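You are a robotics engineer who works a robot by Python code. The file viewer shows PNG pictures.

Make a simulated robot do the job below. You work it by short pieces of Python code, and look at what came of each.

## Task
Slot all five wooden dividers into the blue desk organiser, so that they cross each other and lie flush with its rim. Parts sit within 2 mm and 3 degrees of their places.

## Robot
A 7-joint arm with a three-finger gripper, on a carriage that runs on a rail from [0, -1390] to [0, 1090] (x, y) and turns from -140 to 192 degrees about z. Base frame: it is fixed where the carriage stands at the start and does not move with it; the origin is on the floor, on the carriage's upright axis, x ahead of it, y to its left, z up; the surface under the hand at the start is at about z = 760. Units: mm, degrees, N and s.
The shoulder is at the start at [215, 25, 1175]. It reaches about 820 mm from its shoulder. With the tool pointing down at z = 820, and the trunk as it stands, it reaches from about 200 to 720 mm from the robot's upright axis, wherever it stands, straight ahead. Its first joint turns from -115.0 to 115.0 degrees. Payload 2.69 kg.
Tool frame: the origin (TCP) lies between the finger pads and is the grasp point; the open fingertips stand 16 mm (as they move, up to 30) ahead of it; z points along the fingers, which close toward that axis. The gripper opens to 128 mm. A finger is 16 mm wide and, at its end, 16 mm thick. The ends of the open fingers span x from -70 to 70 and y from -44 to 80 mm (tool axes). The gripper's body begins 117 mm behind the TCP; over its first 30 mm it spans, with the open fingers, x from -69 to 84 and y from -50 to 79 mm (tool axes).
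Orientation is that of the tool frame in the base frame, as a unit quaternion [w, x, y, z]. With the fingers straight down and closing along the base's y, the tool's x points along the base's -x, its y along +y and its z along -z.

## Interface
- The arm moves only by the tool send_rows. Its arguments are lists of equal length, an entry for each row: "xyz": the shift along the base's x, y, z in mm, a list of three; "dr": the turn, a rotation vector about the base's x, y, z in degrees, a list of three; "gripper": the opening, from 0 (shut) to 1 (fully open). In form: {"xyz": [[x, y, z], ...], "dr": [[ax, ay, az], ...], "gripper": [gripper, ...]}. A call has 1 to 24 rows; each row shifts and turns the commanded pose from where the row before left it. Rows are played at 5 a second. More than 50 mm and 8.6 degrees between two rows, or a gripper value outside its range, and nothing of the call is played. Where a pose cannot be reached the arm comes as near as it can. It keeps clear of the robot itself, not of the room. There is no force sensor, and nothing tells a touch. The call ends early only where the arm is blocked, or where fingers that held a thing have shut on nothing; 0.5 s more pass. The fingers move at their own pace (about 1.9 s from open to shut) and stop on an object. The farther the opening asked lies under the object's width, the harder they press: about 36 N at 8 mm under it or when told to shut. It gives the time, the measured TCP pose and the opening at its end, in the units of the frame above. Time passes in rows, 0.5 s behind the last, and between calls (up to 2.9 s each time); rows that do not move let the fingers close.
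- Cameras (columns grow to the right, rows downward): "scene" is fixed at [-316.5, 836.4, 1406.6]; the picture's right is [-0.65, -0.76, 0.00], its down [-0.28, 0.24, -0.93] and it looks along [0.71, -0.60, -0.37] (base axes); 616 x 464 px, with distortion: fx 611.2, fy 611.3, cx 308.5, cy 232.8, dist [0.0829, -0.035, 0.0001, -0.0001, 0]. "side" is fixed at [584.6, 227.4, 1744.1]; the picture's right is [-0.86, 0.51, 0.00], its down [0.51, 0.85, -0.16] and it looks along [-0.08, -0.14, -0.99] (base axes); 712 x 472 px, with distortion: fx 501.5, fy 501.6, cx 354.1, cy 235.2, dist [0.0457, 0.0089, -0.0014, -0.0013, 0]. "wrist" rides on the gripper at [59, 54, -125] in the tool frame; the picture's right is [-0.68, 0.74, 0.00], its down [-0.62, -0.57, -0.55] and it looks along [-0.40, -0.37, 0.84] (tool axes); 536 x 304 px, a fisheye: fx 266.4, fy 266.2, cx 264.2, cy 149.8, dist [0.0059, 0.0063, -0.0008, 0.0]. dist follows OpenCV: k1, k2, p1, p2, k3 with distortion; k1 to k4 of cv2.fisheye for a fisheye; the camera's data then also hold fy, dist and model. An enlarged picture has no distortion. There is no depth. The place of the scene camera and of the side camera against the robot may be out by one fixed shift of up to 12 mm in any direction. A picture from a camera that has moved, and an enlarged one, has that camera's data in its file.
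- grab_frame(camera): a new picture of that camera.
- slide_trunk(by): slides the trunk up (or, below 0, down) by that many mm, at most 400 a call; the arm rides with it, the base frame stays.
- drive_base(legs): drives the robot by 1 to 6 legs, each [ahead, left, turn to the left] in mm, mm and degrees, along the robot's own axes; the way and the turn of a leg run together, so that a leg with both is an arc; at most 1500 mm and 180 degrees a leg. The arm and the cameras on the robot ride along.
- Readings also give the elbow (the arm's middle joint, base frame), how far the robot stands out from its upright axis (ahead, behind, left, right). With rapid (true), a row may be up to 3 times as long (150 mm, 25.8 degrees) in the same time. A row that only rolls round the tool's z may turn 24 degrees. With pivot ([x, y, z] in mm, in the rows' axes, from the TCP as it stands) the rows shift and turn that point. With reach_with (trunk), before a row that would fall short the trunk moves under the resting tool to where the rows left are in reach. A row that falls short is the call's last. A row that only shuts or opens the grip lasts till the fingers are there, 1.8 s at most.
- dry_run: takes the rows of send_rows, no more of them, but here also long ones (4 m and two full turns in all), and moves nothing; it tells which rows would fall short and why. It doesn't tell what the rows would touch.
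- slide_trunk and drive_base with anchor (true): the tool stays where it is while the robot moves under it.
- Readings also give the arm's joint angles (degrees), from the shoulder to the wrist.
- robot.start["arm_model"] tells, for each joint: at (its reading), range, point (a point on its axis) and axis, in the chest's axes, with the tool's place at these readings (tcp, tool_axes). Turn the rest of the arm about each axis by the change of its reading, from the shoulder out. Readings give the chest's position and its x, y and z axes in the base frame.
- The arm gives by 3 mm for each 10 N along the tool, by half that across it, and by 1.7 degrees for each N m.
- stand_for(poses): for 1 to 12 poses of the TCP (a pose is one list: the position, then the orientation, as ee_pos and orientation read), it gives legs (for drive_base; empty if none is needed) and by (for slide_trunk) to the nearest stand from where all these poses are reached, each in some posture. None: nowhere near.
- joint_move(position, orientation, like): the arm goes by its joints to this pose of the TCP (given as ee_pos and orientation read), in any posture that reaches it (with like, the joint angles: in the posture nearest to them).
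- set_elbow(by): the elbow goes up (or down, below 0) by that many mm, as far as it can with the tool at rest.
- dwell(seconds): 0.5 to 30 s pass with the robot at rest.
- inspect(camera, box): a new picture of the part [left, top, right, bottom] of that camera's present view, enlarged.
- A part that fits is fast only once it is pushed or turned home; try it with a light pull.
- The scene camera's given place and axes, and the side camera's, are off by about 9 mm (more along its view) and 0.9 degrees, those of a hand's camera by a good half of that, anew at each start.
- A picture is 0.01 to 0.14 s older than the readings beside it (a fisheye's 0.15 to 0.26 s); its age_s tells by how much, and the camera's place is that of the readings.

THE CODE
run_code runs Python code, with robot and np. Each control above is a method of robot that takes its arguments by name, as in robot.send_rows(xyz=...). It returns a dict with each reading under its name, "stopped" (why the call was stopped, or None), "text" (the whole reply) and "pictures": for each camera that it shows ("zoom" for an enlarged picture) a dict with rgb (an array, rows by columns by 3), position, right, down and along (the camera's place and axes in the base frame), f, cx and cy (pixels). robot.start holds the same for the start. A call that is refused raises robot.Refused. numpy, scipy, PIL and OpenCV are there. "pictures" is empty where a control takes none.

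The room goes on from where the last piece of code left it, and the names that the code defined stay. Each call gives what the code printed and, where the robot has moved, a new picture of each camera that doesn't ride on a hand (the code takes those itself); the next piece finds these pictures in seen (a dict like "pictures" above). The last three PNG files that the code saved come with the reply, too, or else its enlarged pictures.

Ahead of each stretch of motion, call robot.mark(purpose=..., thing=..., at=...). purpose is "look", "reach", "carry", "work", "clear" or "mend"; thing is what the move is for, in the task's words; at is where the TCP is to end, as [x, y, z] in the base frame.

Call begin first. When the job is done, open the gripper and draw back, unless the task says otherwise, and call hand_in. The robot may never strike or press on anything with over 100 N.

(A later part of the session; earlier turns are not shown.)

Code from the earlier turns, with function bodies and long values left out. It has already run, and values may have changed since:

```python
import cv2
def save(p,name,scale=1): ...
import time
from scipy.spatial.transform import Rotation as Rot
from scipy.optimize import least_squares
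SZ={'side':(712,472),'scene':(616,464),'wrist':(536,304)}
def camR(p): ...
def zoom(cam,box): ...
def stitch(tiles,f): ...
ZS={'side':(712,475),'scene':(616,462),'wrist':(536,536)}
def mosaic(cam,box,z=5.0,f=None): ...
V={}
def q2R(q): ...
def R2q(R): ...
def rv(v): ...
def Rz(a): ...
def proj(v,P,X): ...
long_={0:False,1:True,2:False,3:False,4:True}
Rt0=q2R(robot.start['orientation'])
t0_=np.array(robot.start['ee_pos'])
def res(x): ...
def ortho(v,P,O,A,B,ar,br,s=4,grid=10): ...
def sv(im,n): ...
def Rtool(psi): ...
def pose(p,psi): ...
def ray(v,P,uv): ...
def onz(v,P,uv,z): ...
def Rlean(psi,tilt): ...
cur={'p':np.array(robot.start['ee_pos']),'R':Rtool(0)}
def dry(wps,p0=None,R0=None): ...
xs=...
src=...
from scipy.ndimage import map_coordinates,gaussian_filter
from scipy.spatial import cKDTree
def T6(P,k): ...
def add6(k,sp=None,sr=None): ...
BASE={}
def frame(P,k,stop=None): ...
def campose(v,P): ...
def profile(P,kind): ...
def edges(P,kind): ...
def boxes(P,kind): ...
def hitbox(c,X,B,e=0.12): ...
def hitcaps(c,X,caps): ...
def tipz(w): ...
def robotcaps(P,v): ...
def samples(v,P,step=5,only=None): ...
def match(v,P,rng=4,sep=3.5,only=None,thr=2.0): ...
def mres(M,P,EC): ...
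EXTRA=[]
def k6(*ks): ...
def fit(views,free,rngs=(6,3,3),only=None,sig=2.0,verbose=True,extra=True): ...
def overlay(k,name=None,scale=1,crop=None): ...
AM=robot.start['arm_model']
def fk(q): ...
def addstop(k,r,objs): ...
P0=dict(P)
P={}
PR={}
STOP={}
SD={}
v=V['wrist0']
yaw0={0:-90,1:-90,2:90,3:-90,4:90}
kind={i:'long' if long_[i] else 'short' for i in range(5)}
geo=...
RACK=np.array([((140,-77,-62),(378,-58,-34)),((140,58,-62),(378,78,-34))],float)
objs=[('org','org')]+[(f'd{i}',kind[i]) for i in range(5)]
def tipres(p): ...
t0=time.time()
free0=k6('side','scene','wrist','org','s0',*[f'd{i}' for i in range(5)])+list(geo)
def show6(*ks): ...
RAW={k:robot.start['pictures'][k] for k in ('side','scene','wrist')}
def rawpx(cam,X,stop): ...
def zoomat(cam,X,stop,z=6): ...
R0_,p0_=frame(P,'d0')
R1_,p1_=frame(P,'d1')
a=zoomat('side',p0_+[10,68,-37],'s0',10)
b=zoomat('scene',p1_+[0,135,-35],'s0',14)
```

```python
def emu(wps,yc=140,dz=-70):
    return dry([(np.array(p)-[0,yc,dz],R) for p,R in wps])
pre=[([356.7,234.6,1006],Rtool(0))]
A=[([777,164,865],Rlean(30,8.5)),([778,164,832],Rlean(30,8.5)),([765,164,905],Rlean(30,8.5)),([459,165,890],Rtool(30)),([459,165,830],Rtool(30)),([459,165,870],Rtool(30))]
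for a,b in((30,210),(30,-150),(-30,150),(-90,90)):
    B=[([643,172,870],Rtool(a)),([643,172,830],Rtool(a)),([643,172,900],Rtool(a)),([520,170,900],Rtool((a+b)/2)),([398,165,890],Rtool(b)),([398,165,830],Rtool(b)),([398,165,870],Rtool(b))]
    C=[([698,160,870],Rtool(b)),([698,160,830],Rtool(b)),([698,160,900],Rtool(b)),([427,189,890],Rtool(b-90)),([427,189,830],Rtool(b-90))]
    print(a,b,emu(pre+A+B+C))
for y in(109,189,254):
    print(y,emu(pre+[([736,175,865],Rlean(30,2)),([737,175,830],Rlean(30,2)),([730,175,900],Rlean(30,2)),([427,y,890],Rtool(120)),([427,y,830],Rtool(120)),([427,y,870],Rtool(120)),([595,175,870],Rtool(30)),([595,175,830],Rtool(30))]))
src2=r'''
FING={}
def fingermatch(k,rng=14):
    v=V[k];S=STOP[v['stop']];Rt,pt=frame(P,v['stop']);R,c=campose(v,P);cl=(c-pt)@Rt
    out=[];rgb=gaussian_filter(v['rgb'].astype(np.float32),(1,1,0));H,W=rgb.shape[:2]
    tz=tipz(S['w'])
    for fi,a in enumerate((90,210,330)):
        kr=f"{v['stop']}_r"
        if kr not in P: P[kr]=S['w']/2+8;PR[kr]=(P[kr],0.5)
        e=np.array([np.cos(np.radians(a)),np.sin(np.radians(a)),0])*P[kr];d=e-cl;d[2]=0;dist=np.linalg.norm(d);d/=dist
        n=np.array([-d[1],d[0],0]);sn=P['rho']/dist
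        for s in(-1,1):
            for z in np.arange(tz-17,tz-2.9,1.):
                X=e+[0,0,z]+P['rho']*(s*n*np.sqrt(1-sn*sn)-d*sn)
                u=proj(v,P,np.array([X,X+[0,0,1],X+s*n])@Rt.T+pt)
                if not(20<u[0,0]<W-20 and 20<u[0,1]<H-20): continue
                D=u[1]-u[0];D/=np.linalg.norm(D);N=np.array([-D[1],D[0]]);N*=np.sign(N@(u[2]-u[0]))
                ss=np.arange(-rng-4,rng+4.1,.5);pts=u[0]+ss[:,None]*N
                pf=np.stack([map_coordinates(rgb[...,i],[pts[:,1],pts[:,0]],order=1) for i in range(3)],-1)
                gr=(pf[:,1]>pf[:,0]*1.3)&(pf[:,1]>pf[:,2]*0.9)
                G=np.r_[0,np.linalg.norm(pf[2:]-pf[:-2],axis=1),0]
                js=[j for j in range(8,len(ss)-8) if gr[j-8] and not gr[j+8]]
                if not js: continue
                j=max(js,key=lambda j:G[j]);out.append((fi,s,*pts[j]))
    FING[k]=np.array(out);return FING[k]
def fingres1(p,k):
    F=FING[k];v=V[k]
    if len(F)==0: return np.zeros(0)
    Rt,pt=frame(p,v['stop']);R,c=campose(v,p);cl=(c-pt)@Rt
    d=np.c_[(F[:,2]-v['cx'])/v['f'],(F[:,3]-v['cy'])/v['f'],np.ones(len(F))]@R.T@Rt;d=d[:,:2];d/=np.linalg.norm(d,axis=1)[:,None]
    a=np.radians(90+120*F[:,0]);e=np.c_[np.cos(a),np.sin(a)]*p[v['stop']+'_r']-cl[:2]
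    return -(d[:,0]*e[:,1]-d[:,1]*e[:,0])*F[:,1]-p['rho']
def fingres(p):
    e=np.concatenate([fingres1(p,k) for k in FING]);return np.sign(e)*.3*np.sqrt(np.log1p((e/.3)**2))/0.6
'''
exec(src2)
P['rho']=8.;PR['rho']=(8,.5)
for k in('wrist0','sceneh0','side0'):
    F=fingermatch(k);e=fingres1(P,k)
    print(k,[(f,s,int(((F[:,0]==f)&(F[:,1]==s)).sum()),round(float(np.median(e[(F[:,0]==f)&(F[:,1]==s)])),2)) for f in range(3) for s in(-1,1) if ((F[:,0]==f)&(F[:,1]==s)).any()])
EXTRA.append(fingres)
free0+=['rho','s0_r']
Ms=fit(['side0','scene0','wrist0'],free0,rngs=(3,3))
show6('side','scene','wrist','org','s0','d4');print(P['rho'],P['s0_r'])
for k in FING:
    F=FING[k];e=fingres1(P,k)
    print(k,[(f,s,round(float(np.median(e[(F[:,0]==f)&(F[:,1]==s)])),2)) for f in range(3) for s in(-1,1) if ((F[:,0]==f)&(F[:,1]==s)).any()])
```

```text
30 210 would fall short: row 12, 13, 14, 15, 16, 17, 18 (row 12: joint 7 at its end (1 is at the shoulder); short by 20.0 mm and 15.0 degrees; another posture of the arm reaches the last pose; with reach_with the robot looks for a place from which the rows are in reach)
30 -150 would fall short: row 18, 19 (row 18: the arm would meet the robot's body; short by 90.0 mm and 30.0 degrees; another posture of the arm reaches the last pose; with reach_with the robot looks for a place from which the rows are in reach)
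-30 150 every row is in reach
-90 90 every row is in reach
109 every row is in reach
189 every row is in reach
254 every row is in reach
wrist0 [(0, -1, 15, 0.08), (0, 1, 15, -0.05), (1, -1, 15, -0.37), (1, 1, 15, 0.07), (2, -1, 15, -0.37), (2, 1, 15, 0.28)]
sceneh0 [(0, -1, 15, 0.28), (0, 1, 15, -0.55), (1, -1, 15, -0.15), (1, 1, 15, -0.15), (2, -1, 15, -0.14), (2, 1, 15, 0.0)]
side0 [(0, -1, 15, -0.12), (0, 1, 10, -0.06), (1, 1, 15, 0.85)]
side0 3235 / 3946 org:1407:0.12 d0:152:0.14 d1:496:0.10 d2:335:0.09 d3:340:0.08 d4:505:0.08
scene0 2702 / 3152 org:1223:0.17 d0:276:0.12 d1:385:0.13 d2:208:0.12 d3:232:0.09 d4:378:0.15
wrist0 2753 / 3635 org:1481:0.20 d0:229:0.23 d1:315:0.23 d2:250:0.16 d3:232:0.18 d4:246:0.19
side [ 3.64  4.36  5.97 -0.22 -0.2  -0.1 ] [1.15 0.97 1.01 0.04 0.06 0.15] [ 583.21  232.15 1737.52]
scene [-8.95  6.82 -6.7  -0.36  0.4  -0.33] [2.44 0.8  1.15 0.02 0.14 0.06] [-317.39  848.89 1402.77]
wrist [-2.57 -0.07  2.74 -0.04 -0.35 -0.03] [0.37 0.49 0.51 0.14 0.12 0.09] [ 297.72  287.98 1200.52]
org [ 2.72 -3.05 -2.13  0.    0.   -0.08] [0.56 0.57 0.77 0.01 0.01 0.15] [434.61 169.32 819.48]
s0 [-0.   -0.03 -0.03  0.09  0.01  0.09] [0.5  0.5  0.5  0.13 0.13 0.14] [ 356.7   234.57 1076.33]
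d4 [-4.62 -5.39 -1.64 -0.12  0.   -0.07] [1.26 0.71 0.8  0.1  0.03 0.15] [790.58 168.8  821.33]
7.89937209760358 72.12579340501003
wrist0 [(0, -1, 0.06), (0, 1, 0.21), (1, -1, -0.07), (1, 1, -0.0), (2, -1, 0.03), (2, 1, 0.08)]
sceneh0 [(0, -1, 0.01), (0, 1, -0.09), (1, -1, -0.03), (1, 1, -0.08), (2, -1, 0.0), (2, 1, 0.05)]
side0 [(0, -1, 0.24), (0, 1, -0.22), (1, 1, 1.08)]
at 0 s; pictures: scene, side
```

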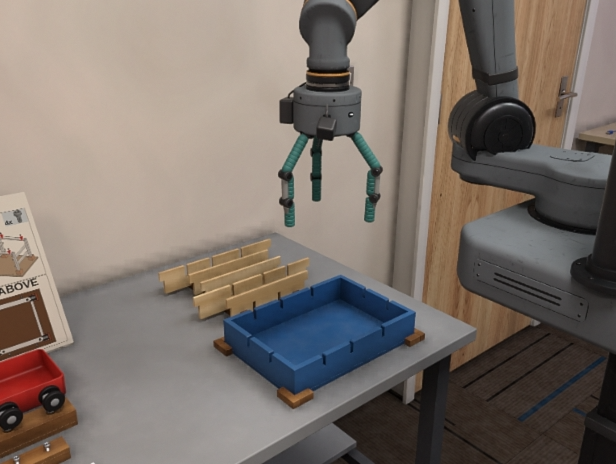

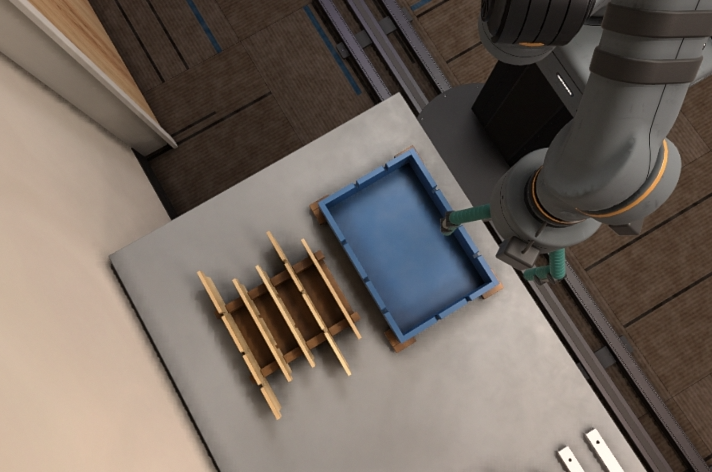

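```python
FING.pop('side0')
robot.mark(purpose='reach',thing='far long wooden divider',at=[779,165,832])
r=robot.drive_base(legs=[[0,142,0]],anchor=True);print(r['text'])
r=robot.slide_trunk(by=-70);print(r['text'])
cur={'p':np.array(r['ee_pos'],float),'R':q2R(r['orientation'])}
print(dry([([778,164,862],Rlean(30,9.5)),([783,164,832],Rlean(30,9.5)),([765,164,905],Rlean(30,8.5)),([459,165,890],Rtool(30)),([459,165,830],Rtool(30))]))
```

```text
time: 3.5
ee_pos: [357.0, 232.6, 1077.4]
orientation: [0.001, 0.001, 1.0, 0.0]
grip_width: 127.9
joint angles: [8.3, -47.4, -10.1, 141.3, -15.2, 57.0, 23.9]
elbow: [202.0, 109.2, 1483.4]
trunk travel left (down, up): [-812.0, 178.0]
robot x, y, heading: [1.2, 137.4, 0.1]
stands out: [437.0, 219.0, 1159.0, 1741.0]
chest position: [-0.9, 138.5, 1194.1]
chest axes: [[1.0, -0.0016, 0.0], [0.0016, 1.0, 0.0003], [0.0, -0.0003, 1.0]]
time: 4.9
ee_pos: [357.1, 233.2, 1008.1]
orientation: [0.001, 0.001, 1.0, 0.0]
grip_width: 127.9
joint angles: [8.5, -47.7, -10.1, 141.2, -15.2, 57.0, 24.0]
elbow: [203.0, 106.5, 1413.6]
trunk travel left (down, up): [-742.0, 248.0]
robot x, y, heading: [1.2, 137.5, 0.1]
stands out: [437.0, 219.0, 1159.0, 1741.0]
chest position: [-1.0, 140.8, 1125.5]
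chest axes: [[1.0, -0.0016, 0.0001], [0.0016, 1.0, 0.0], [-0.0001, 0.0, 1.0]]
every row is in reach
at 5 s; pictures: scene, side
```

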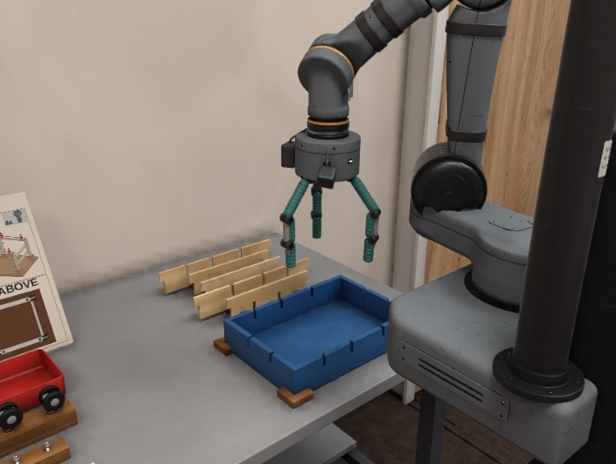

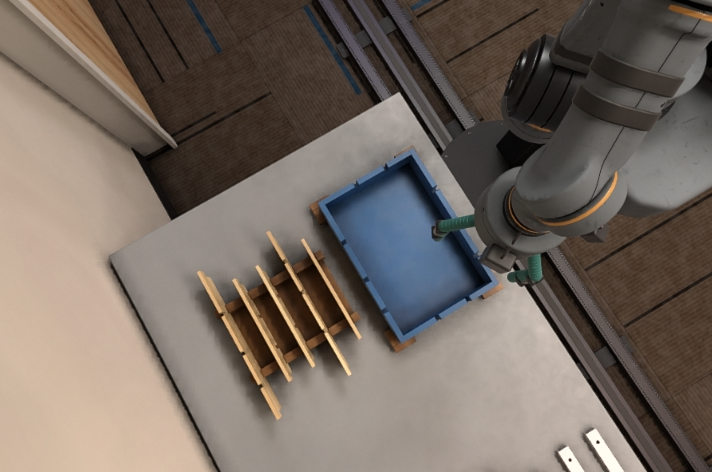

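```python
src3=r'''
def addview(name,v,cam,stop):
    v=dict(v);v.update(cam=cam,stop=stop);v.pop('tiles',None)
    if 'valid' not in v: v['valid']=np.asarray(v['rgb']).max(-1)>0
    V[name]=v;return name
def bbox(cam,X,stop,m=6):
    u=rawpx(cam,X,stop);W,H=SZ[cam]
    return [max(0,u[:,0].min()-m),max(0,u[:,1].min()-m),min(W,u[:,0].max()+m),min(H,u[:,1].max()+m)]
def corners(keys,stop):
    X=[]
    for key,kd in STOP[stop]['objs']:
        if key in keys:
            R,p=frame(P,key,stop);X.append(edges(P,kd).reshape(-1,3)@R.T+p)
    R,p=frame(P,stop);r=STOP[stop]['w']/2+16
    X.append(np.array([[a*r,b*r,c] for a in(-1,1) for b in(-1,1) for c in(-10,32)])@R.T+p)
    return np.vstack(X)
def snap(stop,r,objs,keys,cams=('wrist','side','scene')):
    addstop(stop,r,objs);names=[];X=corners(keys,stop)
    if 'wrist' in cams:
        n=0
        for y in(0,134):
            for x in(10,125,241,356):
                names.append(addview(f'{stop}w{n}',zoom('wrist',[x,y,x+170,y+170]),'wrist',stop));n+=1
        v=V[names[0]];Rt=camR(v)@BASE['wrist'][1].T;pt=v['position']-Rt@BASE['wrist'][2]
        print('tool by camera data - reading',np.round(pt-r['ee_pos'],2),np.round(np.degrees(Rot.from_matrix(Rt@BASE[stop][1].T).as_rotvec()),3))
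        STOP[stop]['Rc']=Rt
    for c in('side','scene'):
        if c in cams: names.append(addview(stop+c,mosaic(c,bbox(c,X,stop),5.5),c,stop))
    STOP[stop]['views']=names;return names
def fingrep(k):
    F=FING[k];e=fingres1(P,k)
    if len(F): print(k,[(f,s,round(float(np.median(e[(F[:,0]==f)&(F[:,1]==s)])),2)) for f in range(3) for s in(-1,1) if ((F[:,0]==f)&(F[:,1]==s)).any()])
'''
exec(src3)
STOP['s0']['views']=['side0','scene0','wrist0']
t0=time.time()
n1=snap('s1',r,objs,[],cams=('wrist','scene'))
Ms=fit(n1[:8],k6('s1'),rngs=(8,4,3),extra=False)
show6('s1');print(time.time()-t0)
fingermatch('s1scene');fingrep('s1scene')
sv(np.vstack([np.hstack([overlay(k,scale=.7) for k in n1[i:i+4]]) for i in(0,4)]),'a.png')
```

```text
tool by camera data - reading [ 1.32 -0.99 -1.72] [-0.117 -0.069  0.081]
s1w0 33 / 46 org:33:0.20
s1w1 253 / 360 org:253:0.24
s1w2 398 / 533 org:367:0.19 d0:17:0.14 d1:14:0.10
s1w3 106 / 169 org:34:0.38 d0:24:0.17 d1:38:0.30 d2:10:0.28
s1w4 31 / 44 org:31:0.14
s1w5 254 / 348 org:253:0.18 d0:1:0.03
s1w6 781 / 1087 org:202:0.17 d0:145:0.19 d1:139:0.20 d2:121:0.18 d3:91:0.17 d4:83:0.19
s1w7 73 / 413 org:52:0.44 d0:11:0.21 d1:4:0.31 d2:3:0.29 d3:1:2.27 d4:2:0.19
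s1 [-0.16 -0.61  0.83  0.02 -0.01  0.06] [0.1  0.19 0.17 0.04 0.03 0.02] [ 357.26  232.59 1007.27]
11.794484376907349
s1scene [(0, -1, -0.14), (0, 1, 0.14), (1, -1, -0.16), (1, 1, 0.16), (2, -1, -0.43), (2, 1, 0.43)]
at 5 s; pictures: a.png
```

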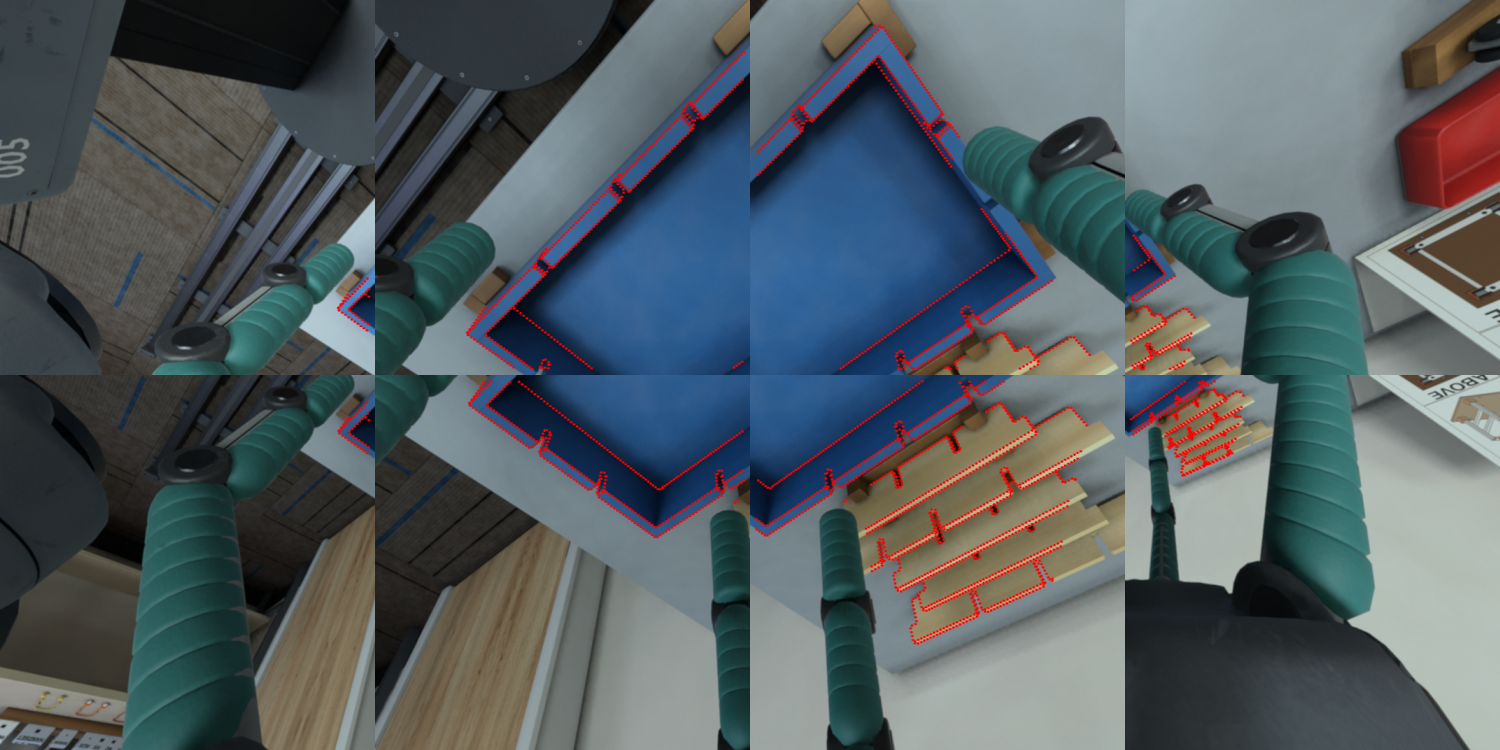

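```python
src4=r'''
from scipy.spatial.transform import Slerp
LOG=[]
def rotv(R): return np.degrees(Rot.from_matrix(R).as_rotvec())
def play(poses,grips,check=True):
    out=None
    for i in range(0,len(poses),24):
        p,R=cur['p'],cur['R'];xyz=[];dr=[]
        for q,S in poses[i:i+24]:
            xyz.append([float(a) for a in np.array(q)-p]);dr.append([float(a) for a in rotv(S@R.T)]);p=np.array(q,float);R=S
        g=[float(a)/128 for a in grips[i:i+24]]
        if check:
            t=robot.dry_run(xyz=xyz,dr=dr,gripper=g)['text']
            if 'every row' not in t: raise RuntimeError(t)
        out=robot.send_rows(xyz=xyz,dr=dr,gripper=g)
        cur.update(p=p,R=R,g=grips[i:i+24][-1]);LOG.append((dict(cur),out))
        print('t',out['time'],'rows',len(xyz),'cmd',np.round(p,1),'read-cmd',np.round(out['ee_pos']-p,1),np.round(rotv(q2R(out['orientation'])@R.T),2),'w',out['grip_width'],'q',out['joint angles'],'chest',out['chest position'][2],'stopped',out['stopped'])
        if out['stopped']: raise RuntimeError(out['text'])
    return out
def sstep(t): t=np.clip(t,0,1);return t*t*(3-2*t)
def trap(t,a=.25):
    t=np.clip(t,0,1);v=1/(1-a)
    return np.where(t<a,v*t*t/(2*a),np.where(t>1-a,1-v*(1-t)**2/(2*a),v*(t-a/2)))
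def rounded(pts,rad):
    pts=[np.array(p,float) for p in pts];o=[pts[0]]
    for i,(a,b,c) in enumerate(zip(pts,pts[1:],pts[2:])):
        r=rad[i] if np.ndim(rad) else rad
        r1,r2=(r if np.ndim(r) else (r,r))
        la,lc=np.linalg.norm(a-b),np.linalg.norm(c-b)
        A=b+(a-b)*min(r1/la,1 if i==0 else .5);C=b+(c-b)*min(r2/lc,1 if i==len(pts)-3 else .5)
        o+=[(1-t)**2*A+2*t*(1-t)*b+t*t*C for t in np.linspace(0,1,15)]
    o=np.array(o+[pts[-1]]);s=np.r_[0,np.cumsum(np.linalg.norm(np.diff(o,axis=0),axis=1)+1e-9)]
    return lambda u:np.array([np.interp(u*s[-1],s,o[:,i]) for i in range(3)])
def line(p,R,n,ease=True,p0=None,R0=None):
    p0=cur['p'] if p0 is None else p0;R0=cur['R'] if R0 is None else R0;w=rotv(R@R0.T)
    return [(p0+(np.array(p)-p0)*u,rv(w*u)@R0) for u in [(float(trap(t,.3)) if ease else t) for t in np.arange(1,n+1)/n]]
def steps(poses):
    p,R=cur['p'],cur['R'];a=[];b=[]
    for q,S in poses: a.append(np.linalg.norm(q-p));b.append(np.linalg.norm(rotv(S@R.T)));p,R=q,S
    return round(max(a),1),round(max(b),1)
'''
exec(src4)
Rs,ps=frame(P,'s1');print(np.round(rotv(Rs@Rtool(0).T),2),np.round(rotv(frame(P,'s0')[0]@Rtool(0).T),2))
cur={'p':ps,'R':Rs,'g':128}
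R4,p4=frame(P,'d4')
LEAN=9.5
Rg=Rlean(30,LEAN);nB=np.array([np.cos(np.radians(210)),np.sin(np.radians(210)),0])
print('single finger points',Rg@nB)
mid=p4+[-2.8,-4,-10]
pg=mid-Rg@(3.67*nB+[0,0,18.6]);ph=pg-Rg[:,2]*33
print(pg,ph,'wrist',pg-280*Rg[:,2],tipz(13.3),tipz(41))
n=17;f=rounded([cur['p'],ph+[-10,0,45],ph],[(220,45)])
poses=[(f(float(trap(t,.3))),(rv([0,-LEAN*sstep(t/.85),0])@rv(rotv(Rtool(30)@cur['R'].T)*sstep(t/.85))@cur['R'])) for t in np.arange(1,n+1)/n]
print(steps(poses))
robot.mark(purpose='reach',thing='far long wooden divider',at=[float(a) for a in pg])
r=play(poses,[41]*n)
n2=snap('s2',r,objs,['d4'])
Ms=fit(n2[:8],k6('s2'),rngs=(10,5,3),extra=False)
show6('s2');print('vision-cmd',frame(P,'s2')[1]-cur['p'],rotv(frame(P,'s2')[0]@cur['R'].T))
fingermatch('s2scene');fingrep('s2scene')
def wmos(n,name='a.png'): sv(np.vstack([np.hstack([overlay(k,scale=.7) for k in n[i:i+4]]) for i in(0,4)]),name)
wmos(n2);overlay('s2scene','b.png',1.6);overlay('s2side','c.png',1)
```

```text
[-0.02 -0.12 -0.18] [-0.09 -0.11 -0.09]
single finger points [ 9.86285602e-01 -2.14607521e-16  1.65047606e-01]
[781.0946825  164.79546858 829.0707617 ] [775.64811151 164.79546858 861.61818655] wrist [ 734.88135286  164.79546858 1105.23073013] 28.914009379404952 30.397464743468127
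(np.float64(38.3), np.float64(3.3))
t 8.6 rows 17 cmd [775.6 164.8 861.6] read-cmd [0.2 0.3 0.2] [-0.21  0.17 -0.24] w 40.5 q [5.4, -10.0, 72.2, 36.6, -21.2, 73.0, -45.3] chest 1125.5 stopped None
tool by camera data - reading [ 0.3  -0.76 -1.89] [ 0.15  -0.015  0.002]
s2w0 438 / 522 d1:206:0.53 d2:105:0.11 d3:61:0.13 d4:66:0.10
s2w1 678 / 720 d2:166:0.31 d3:311:0.10 d4:201:0.07
s2w2 527 / 564 d2:13:0.04 d3:282:0.11 d4:232:0.10
s2w3 243 / 302 d2:72:0.10 d3:58:0.26 d4:113:0.17
s2w4 68 / 82 d3:3:0.15 d4:65:0.09
s2w5 74 / 78 d4:74:0.05
s2 [ 2.12  0.04  0.46 -0.21  0.06  0.02] [0.05 0.07 0.06 0.04 0.03 0.01] [774.04 164.08 861.05]
vision-cmd [-1.6108325  -0.71885174 -0.57106383] [-0.06058627  0.33092145 -0.24306002]
s2scene [(0, -1, 1.0), (0, 1, -1.01), (1, 1, 1.24), (2, -1, 0.62), (2, 1, -0.83)]
at 9 s; pictures: scene, side, a.png, b.png, c.png
```

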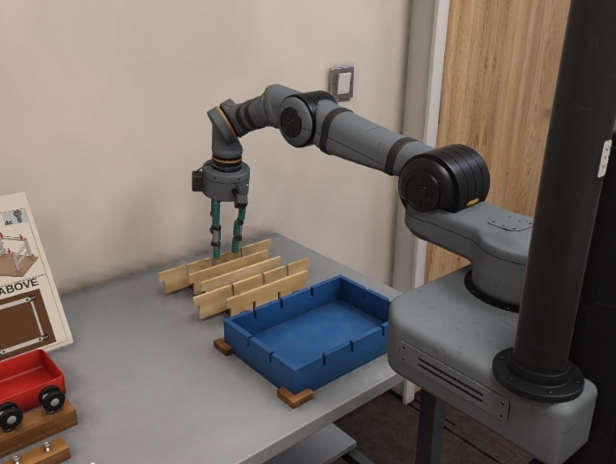

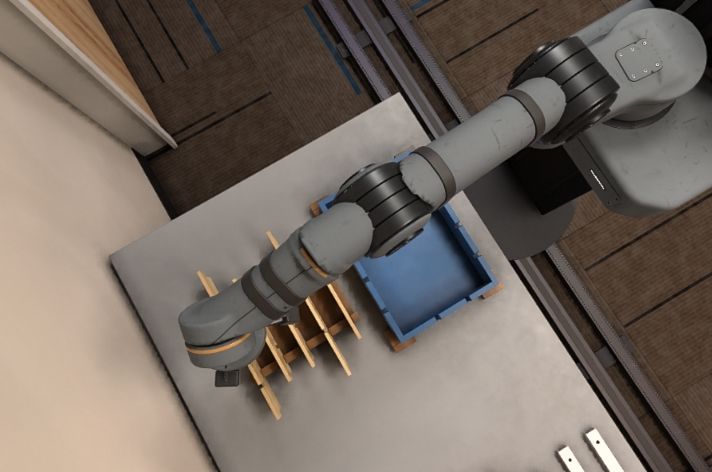

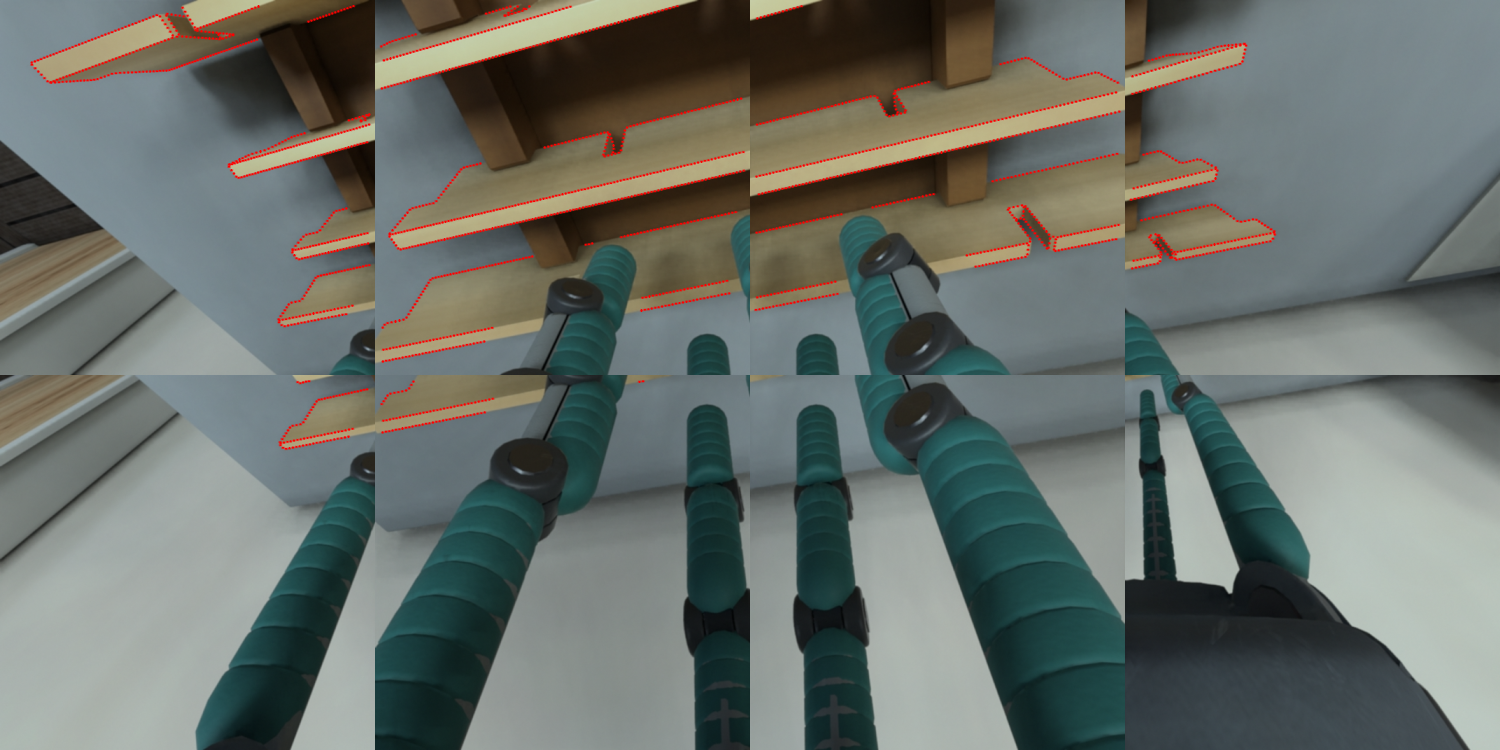

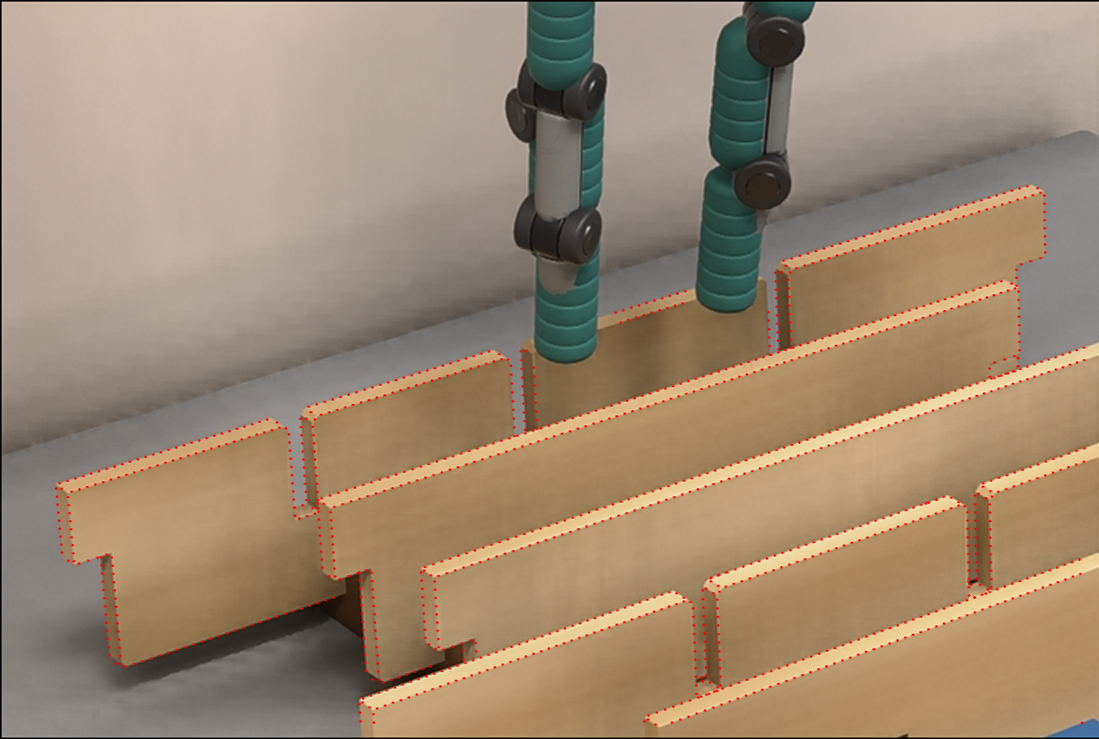

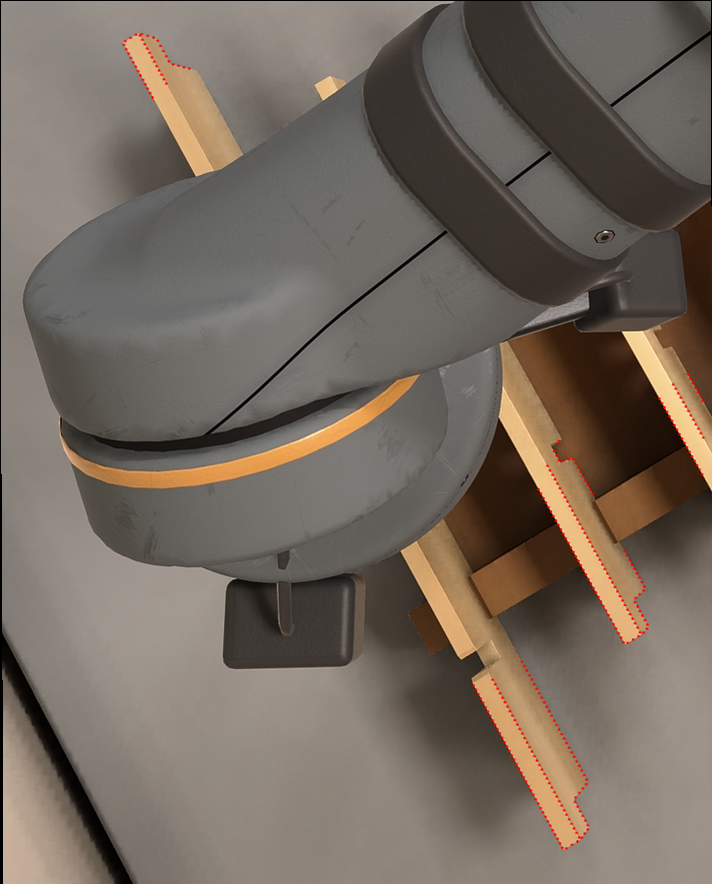

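```python
src=src.replace("(b,-P['Hd']),(-b,-P['Hd']),(-b,-P['eh'])","(b,-P['Hd']+ch),(b-ch,-P['Hd']),(-b+ch,-P['Hd']),(-b,-P['Hd']+ch),(-b,-P['eh'])").replace("(b,-P['eh']),(b,-P['Hd'])]+","(b,-P['eh']),(b,-P['Hd']+ch),(b-ch,-P['Hd'])]+").replace("+[(-b,-P['Hd']),(-b,-P['eh'])","+[(-b+ch,-P['Hd']),(-b,-P['Hd']+ch),(-b,-P['eh'])")
exec(src[src.index('def profile'):src.index('def edges')])
for k in('s2w1','s2w2'): fingermatch(k);fingrep(k)
allv=STOP['s0']['views']+n1[:7]+n2
freeA=free0+k6('s1','s2')+['s1_r','s2_r']
Ms=fit(allv,freeA,rngs=(3,3))
show6('side','scene','wrist','org','s0','s1','s2','d4');print(P['rho'],P['s0_r'],P['s2_r'])
print({k:round(float(P[k]),2) for k in geo})
for k in FING: fingrep(k)
print('vision-cmd',frame(P,'s2')[1]-cur['p'],rotv(frame(P,'s2')[0]@cur['R'].T))
Rt,pt=frame(P,'s2');c=(campose(V['s2scene'],P)[1]-pt)@Rt
ims=[]
for a in(90,330):
    e=np.array([np.cos(np.radians(a)),np.sin(np.radians(a)),0])*P['s2_r'];d=e-c;d[2]=0;d/=np.linalg.norm(d)
    ims.append(ortho(V['s2scene'],P,Rt@e+pt,Rt@[-d[1],d[0],0],-Rt[:,2],(-25,25),(-45,20),s=8,grid=5))
Rt,pt=frame(P,'s0');c=(campose(V['sceneh0'],P)[1]-pt)@Rt
for a in(90,):
    e=np.array([np.cos(np.radians(a)),np.sin(np.radians(a)),0])*72;d=e-c;d[2]=0;d/=np.linalg.norm(d)
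    ims.append(ortho(V['sceneh0'],P,Rt@e+pt,Rt@[-d[1],d[0],0],-Rt[:,2],(-25,25),(-45,20),s=8,grid=5))
sv(np.hstack(ims),'a.png')
```

```text
s2w1 [(0, 1, -0.0), (1, -1, -0.13), (1, 1, -0.0), (2, -1, -0.45), (2, 1, 0.34)]
s2w2 [(0, -1, -0.0), (0, 1, -0.0), (1, -1, -0.13), (1, 1, 0.14)]
side0 3220 / 3955 org:1410:0.14 d0:150:0.14 d1:484:0.11 d2:334:0.07 d3:339:0.06 d4:503:0.08
scene0 2695 / 3146 org:1224:0.15 d0:274:0.11 d1:383:0.15 d2:210:0.14 d3:230:0.11 d4:374:0.15
wrist0 2734 / 3620 org:1475:0.20 d0:224:0.24 d1:313:0.24 d2:251:0.19 d3:230:0.21 d4:241:0.20
s1w0 33 / 46 org:33:0.18
s1w1 254 / 359 org:254:0.18
s1w2 395 / 533 org:365:0.15 d0:17:0.17 d1:13:0.09
s1w3 102 / 164 org:32:0.38 d0:23:0.18 d1:37:0.25 d2:10:0.27
s1w4 31 / 44 org:31:0.12
s1w5 253 / 348 org:252:0.17 d0:1:0.07
s1w6 777 / 1084 org:202:0.19 d0:145:0.20 d1:137:0.22 d2:122:0.17 d3:89:0.18 d4:82:0.20
s2w0 432 / 522 d1:205:0.39 d2:103:0.19 d3:60:0.14 d4:64:0.12
s2w1 675 / 719 d2:165:0.16 d3:310:0.09 d4:200:0.08
s2w2 525 / 565 d2:12:0.13 d3:282:0.11 d4:231:0.07
s2w3 237 / 300 d2:70:0.16 d3:55:0.24 d4:112:0.19
s2w4 66 / 81 d3:3:0.14 d4:63:0.11
s2w5 76 / 80 d4:76:0.08
s2side 269 / 307 d2:37:0.05 d3:95:0.05 d4:137:0.12
s2scene 1088 / 1233 org:1:0.03 d0:108:0.15 d1:220:0.16 d2:192:0.14 d3:231:0.16 d4:336:0.14
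side [ 4.28  4.95  4.41 -0.23 -0.24 -0.14] [0.88 0.95 0.83 0.06 0.05 0.06] [ 583.09  233.19 1738.96]
scene [-8.83  6.35 -7.99 -0.35  0.35 -0.35] [1.19 0.7  0.99 0.02 0.06 0.03] [-318.26  849.46 1403.69]
wrist [-2.68 -0.01  2.28  0.02 -0.3  -0.02] [0.24 0.4  0.48 0.09 0.08 0.06] [ 297.79  288.57 1201.4 ]
org [ 3.07 -2.46 -1.51  0.   -0.   -0.02] [0.34 0.33 0.64 0.01 0.01 0.06] [434.95 169.91 820.1 ]
s0 [-0.37  0.38 -0.58  0.16 -0.02  0.05] [0.32 0.33 0.32 0.08 0.08 0.07] [ 357.07  234.98 1076.88]
s1 [-0.46 -0.42  0.32  0.06 -0.04  0.01] [0.32 0.34 0.32 0.09 0.09 0.07] [ 357.56  232.78 1007.78]
s2 [ 0.75  0.43  0.11 -0.08  0.08  0.01] [0.39 0.4  0.34 0.09 0.09 0.07] [774.97 165.1  861.56]
d4 [-3.71 -6.04 -0.96 -0.17  0.01 -0.01] [0.44 0.42 0.65 0.08 0.03 0.07] [791.23 169.71 822.  ]
7.906964643007121 72.32639618418695 28.458051758058676
{'L': 300.22, 'W': 210.08, 'wt': 9.99, 'Hi': 51.81, 'nd': 20.19, 'sw': 6.82, 'ch': 1.44, 'v1': -60.07, 'v2': 20.03, 'v3': 85.11, 'u1': -40.02, 'u2': 25.06, 'Ll': 299.11, 'Bl': 278.94, 'Ls': 209.04, 'Bs': 188.88, 'eh': 19.65, 'Hd': 51.65, 'sdl': 26.53, 'sds': 26.44, 'th': 6.07}
wrist0 [(0, -1, 0.19), (0, 1, 0.12), (1, -1, -0.0), (1, 1, -0.04), (2, -1, -0.0), (2, 1, 0.15)]
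sceneh0 [(0, -1, -0.07), (0, 1, -0.01), (1, -1, -0.01), (1, 1, -0.09), (2, -1, 0.14), (2, 1, -0.09)]
s1scene [(0, -1, -0.08), (0, 1, 0.08), (1, -1, 0.02), (1, 1, -0.02), (2, -1, 0.01), (2, 1, -0.0)]
s2scene [(0, -1, 0.62), (0, 1, -0.64), (1, 1, 1.62), (2, -1, 0.52), (2, 1, -0.73)]
s2w1 [(0, 1, 0.07), (1, -1, -0.07), (1, 1, 0.0), (2, -1, -0.32), (2, 1, 0.26)]
s2w2 [(0, -1, -0.03), (0, 1, 0.07), (1, -1, -0.07), (1, 1, 0.14)]
vision-cmd [-0.68012415  0.30263209 -0.06170781] [-0.17848767  0.27798605 -0.24469023]
at 9 s; pictures: a.png
```

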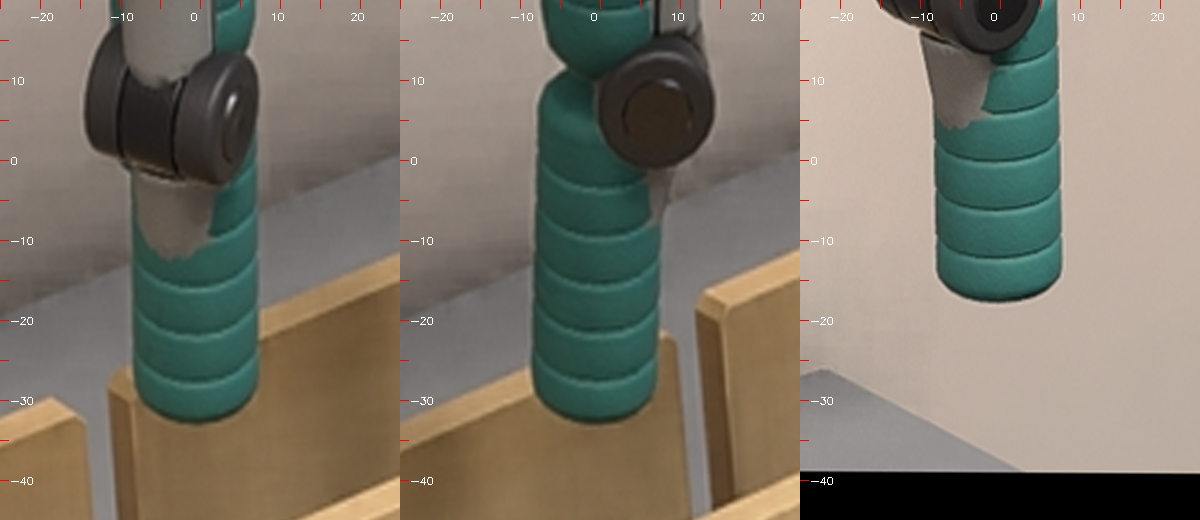

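```python
def anchor(stop):
    R,p=frame(P,stop);print('vision-cmd',np.round(p-cur['p'],2),np.round(rotv(R@cur['R'].T),2));cur.update(p=p,R=R)
anchor('s2')
R4,p4=frame(P,'d4')
mid=p4+[-2.8,-4,-10]
pg=mid-Rg@(3.67*nB+[0,0,18.9])
poses=line(pg,Rg,5);poses+=[poses[-1]]*2
r=play(poses,[41]*5+[10,10])
def dkey(new,old,parent=None,stop=None):
    R,p=frame(P,old,stop)
    if parent=='tool':
        Rt,pt=frame(P,stop);R,p=Rt.T@R,Rt.T@(p-pt)
    BASE[new]=(parent,R,p);add6(new,5,5)
def swap(objs,old,new): return [(new if k==old else k,kd) for k,kd in objs]
dkey('g4','d4')
Rr=rv([0,-4.6,0]);BASE['g4']=(None,Rr@R4,p4+[-3.6,0,0])
n3=snap('s3',r,swap(objs,'d4','g4'),['g4'])
fit(n3[:8],k6('s3'),rngs=(10,5,3),extra=False,only=['d1','d2','d3'],verbose=False)
fit(n3,k6('s3','g4'),rngs=(10,5,3),extra=False)
R,p=frame(P,'g4');print('divider moved',p-p4,rotv(R@R4.T))
print('vision-cmd',frame(P,'s3')[1]-cur['p'],rotv(frame(P,'s3')[0]@cur['R'].T))
wmos(n3);overlay('s3scene','b.png',1.6)
```

```text
vision-cmd [-0.68  0.3  -0.06] [-0.18  0.28 -0.24]
t 11.6 rows 7 cmd [781.7 165.7 830. ] read-cmd [ 0.1  0.6 -0.4] [0.05 0.37 0.25] w 13.5 q [2.8, -6.5, 79.2, 28.9, -21.2, 74.1, -47.2] chest 1125.5 stopped None
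tool by camera data - reading [ 0.48 -0.33  0.  ] [-0.052 -0.107  0.041]
s3w0 431 / 511 d1:77:0.12 d2:156:0.10 d3:94:0.16 g4:104:0.11
s3w1 540 / 586 d2:87:0.14 d3:309:0.11 g4:144:0.09
s3w2 478 / 520 d2:1:0.04 d3:273:0.16 g4:204:0.06
s3w3 344 / 412 d2:108:0.16 d3:83:0.21 g4:153:0.17
s3w4 166 / 184 d3:63:0.14 g4:103:0.09
s3w5 124 / 140 g4:124:0.08
s3w6 4 / 4 g4:4:0.10
s3w7 2 / 2 g4:2:0.34
s3side 289 / 323 d2:44:0.07 d3:93:0.06 g4:152:0.19
s3scene 1118 / 1301 org:33:0.05 d0:138:0.17 d1:237:0.16 d2:191:0.15 d3:229:0.18 g4:290:0.17
divider moved [-4.54527985  0.12723891  0.04600442] [ 0.01086712 -5.93655998 -0.00860953]
vision-cmd [-0.50543969  0.64266178 -0.15996542] [0.00167243 0.02412504 0.2041195 ]
at 12 s; pictures: scene, side, a.png, b.png
```

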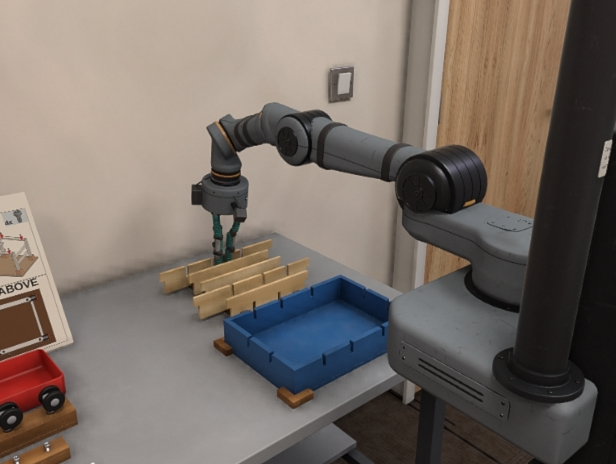

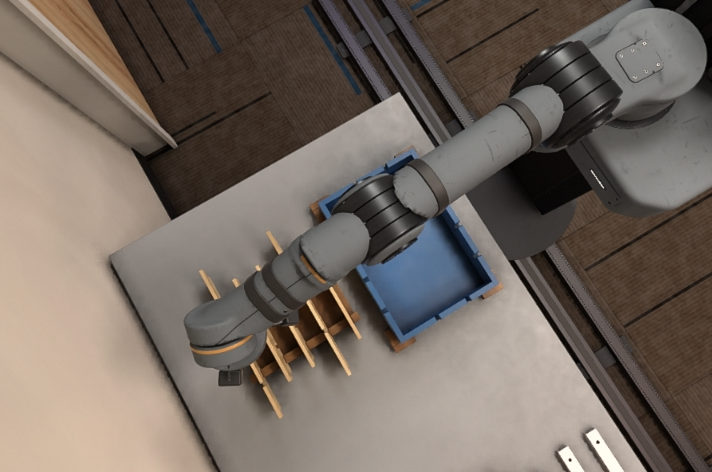

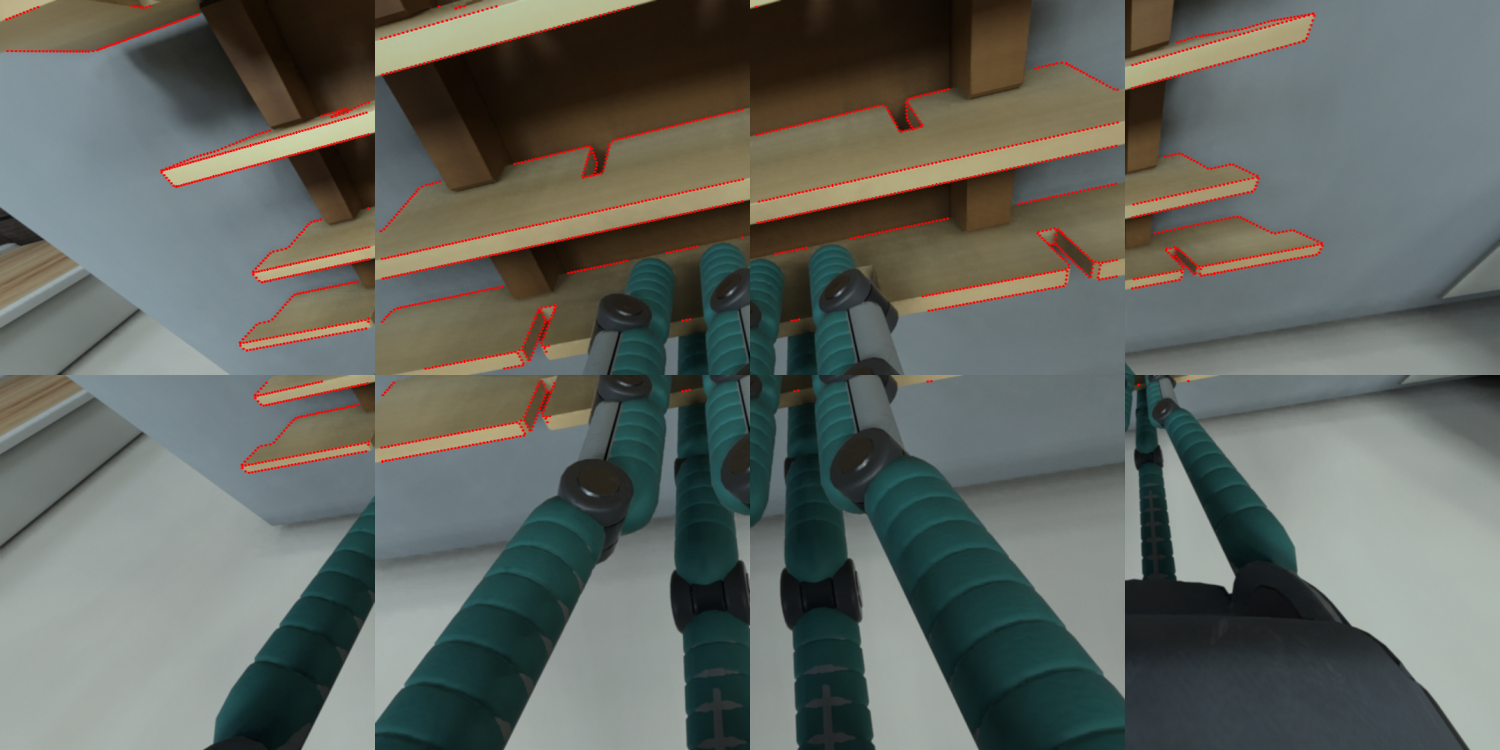

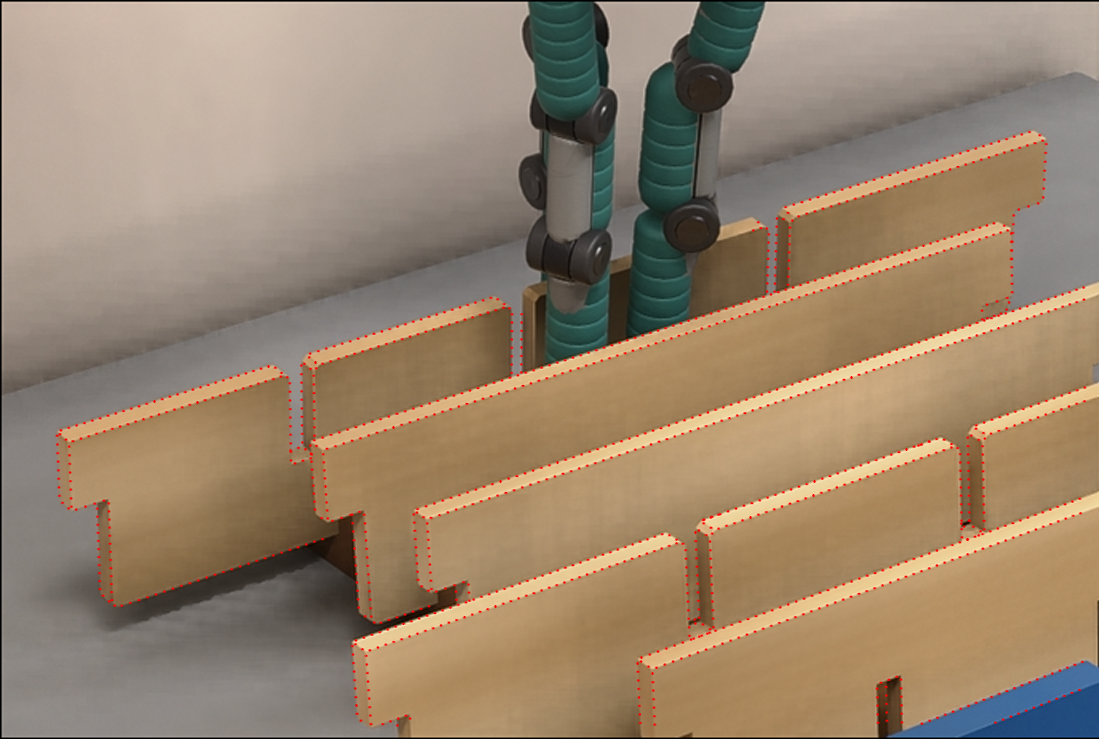

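```python
anchor('s3')
Ro,po=frame(P,'org')
robot.mark(purpose='carry',thing='far long wooden divider',at=[float(po[0]+25-3.4),float(po[1]-3.5),float(po[2]+8.5)])
p=cur['p'].copy()
poses=[(p+[dx,0,dz],cur['R']) for dx,dz in[(-.5,1.5),(-1.4,4),(-2.5,7.5),(-3.1,12),(-3.7,17),(-4.2,21)]]
r=play(poses,[10,10,10,4,4,4])
Rt,pt=frame(P,'s3');Rd,pd=frame(P,'g4')
def inhand(key,Rt,pt,Rd,pd,nS,off=3.4):
    pl=Rt.T@(pd-pt);Y=nS*np.sign(nS@(Rt.T@Rd[:,1]));Z=np.array([0,0,-1.]);X=np.cross(Y,Z)
    BASE[key]=('tool',np.c_[X,Y,Z],pl-nS*(pl@nS)+nS*off);add6(key,5,5)
inhand('h4',Rt,pt,Rd,pd,nB)
n4=snap('s4',r,swap(objs,'d4','h4'),['h4'])
fit(n4[:8],k6('s4'),rngs=(10,5,3),extra=False,only=['d1','d2','d3'],verbose=False)
fit(n4,k6('s4','h4'),rngs=(12,6,3),extra=False)
print('in hand',np.round(T6(P,'h4'),2),BASE['h4'][2])
print('vision-cmd',frame(P,'s4')[1]-cur['p'],rotv(frame(P,'s4')[0]@cur['R'].T))
wmos(n4);overlay('s4scene','b.png',1.6)
```

```text
vision-cmd [-0.51  0.64 -0.16] [0.   0.02 0.2 ]
t 13.2 rows 6 cmd [777.  166.4 850.9] read-cmd [ 1.4 -0.3 -0.4] [ 0.15  0.12 -0.53] w 12.0 q [4.4, -8.6, 74.5, 34.0, -21.0, 73.2, -45.8] chest 1125.6 stopped None
tool by camera data - reading [ 2.87 -1.59  0.  ] [-0.07  -0.077  0.067]
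s4w0 373 / 540 d1:155:0.21 d2:122:0.15 d3:71:0.14 h4:25:1.42
s4w1 494 / 656 d2:101:0.19 d3:321:0.09 h4:72:1.38
s4w2 369 / 547 d3:284:0.09 h4:85:1.12
s4w3 187 / 371 d2:80:0.12 d3:67:0.32 h4:40:1.01
s4w4 35 / 132 d3:11:0.14 h4:24:1.27
s4w5 35 / 134 h4:35:1.53
s4w6 1 / 4 h4:1:1.45
s4w7 3 / 3 h4:3:2.69
s4side 275 / 332 d2:43:0.05 d3:99:0.06 h4:133:0.27
s4scene 884 / 1244 d0:110:0.17 d1:222:0.17 d2:201:0.15 d3:229:0.17 h4:122:1.32
in hand [ 0.55 -0.15 -0.86  1.19 -0.91 -1.52] [-4.67685106  1.30054366  8.62976635]
vision-cmd [ 2.68520228 -1.71568491 -1.56418974] [ 0.15238651  0.05164732 -0.48665193]
at 13 s; pictures: scene, side, a.png, b.png
```

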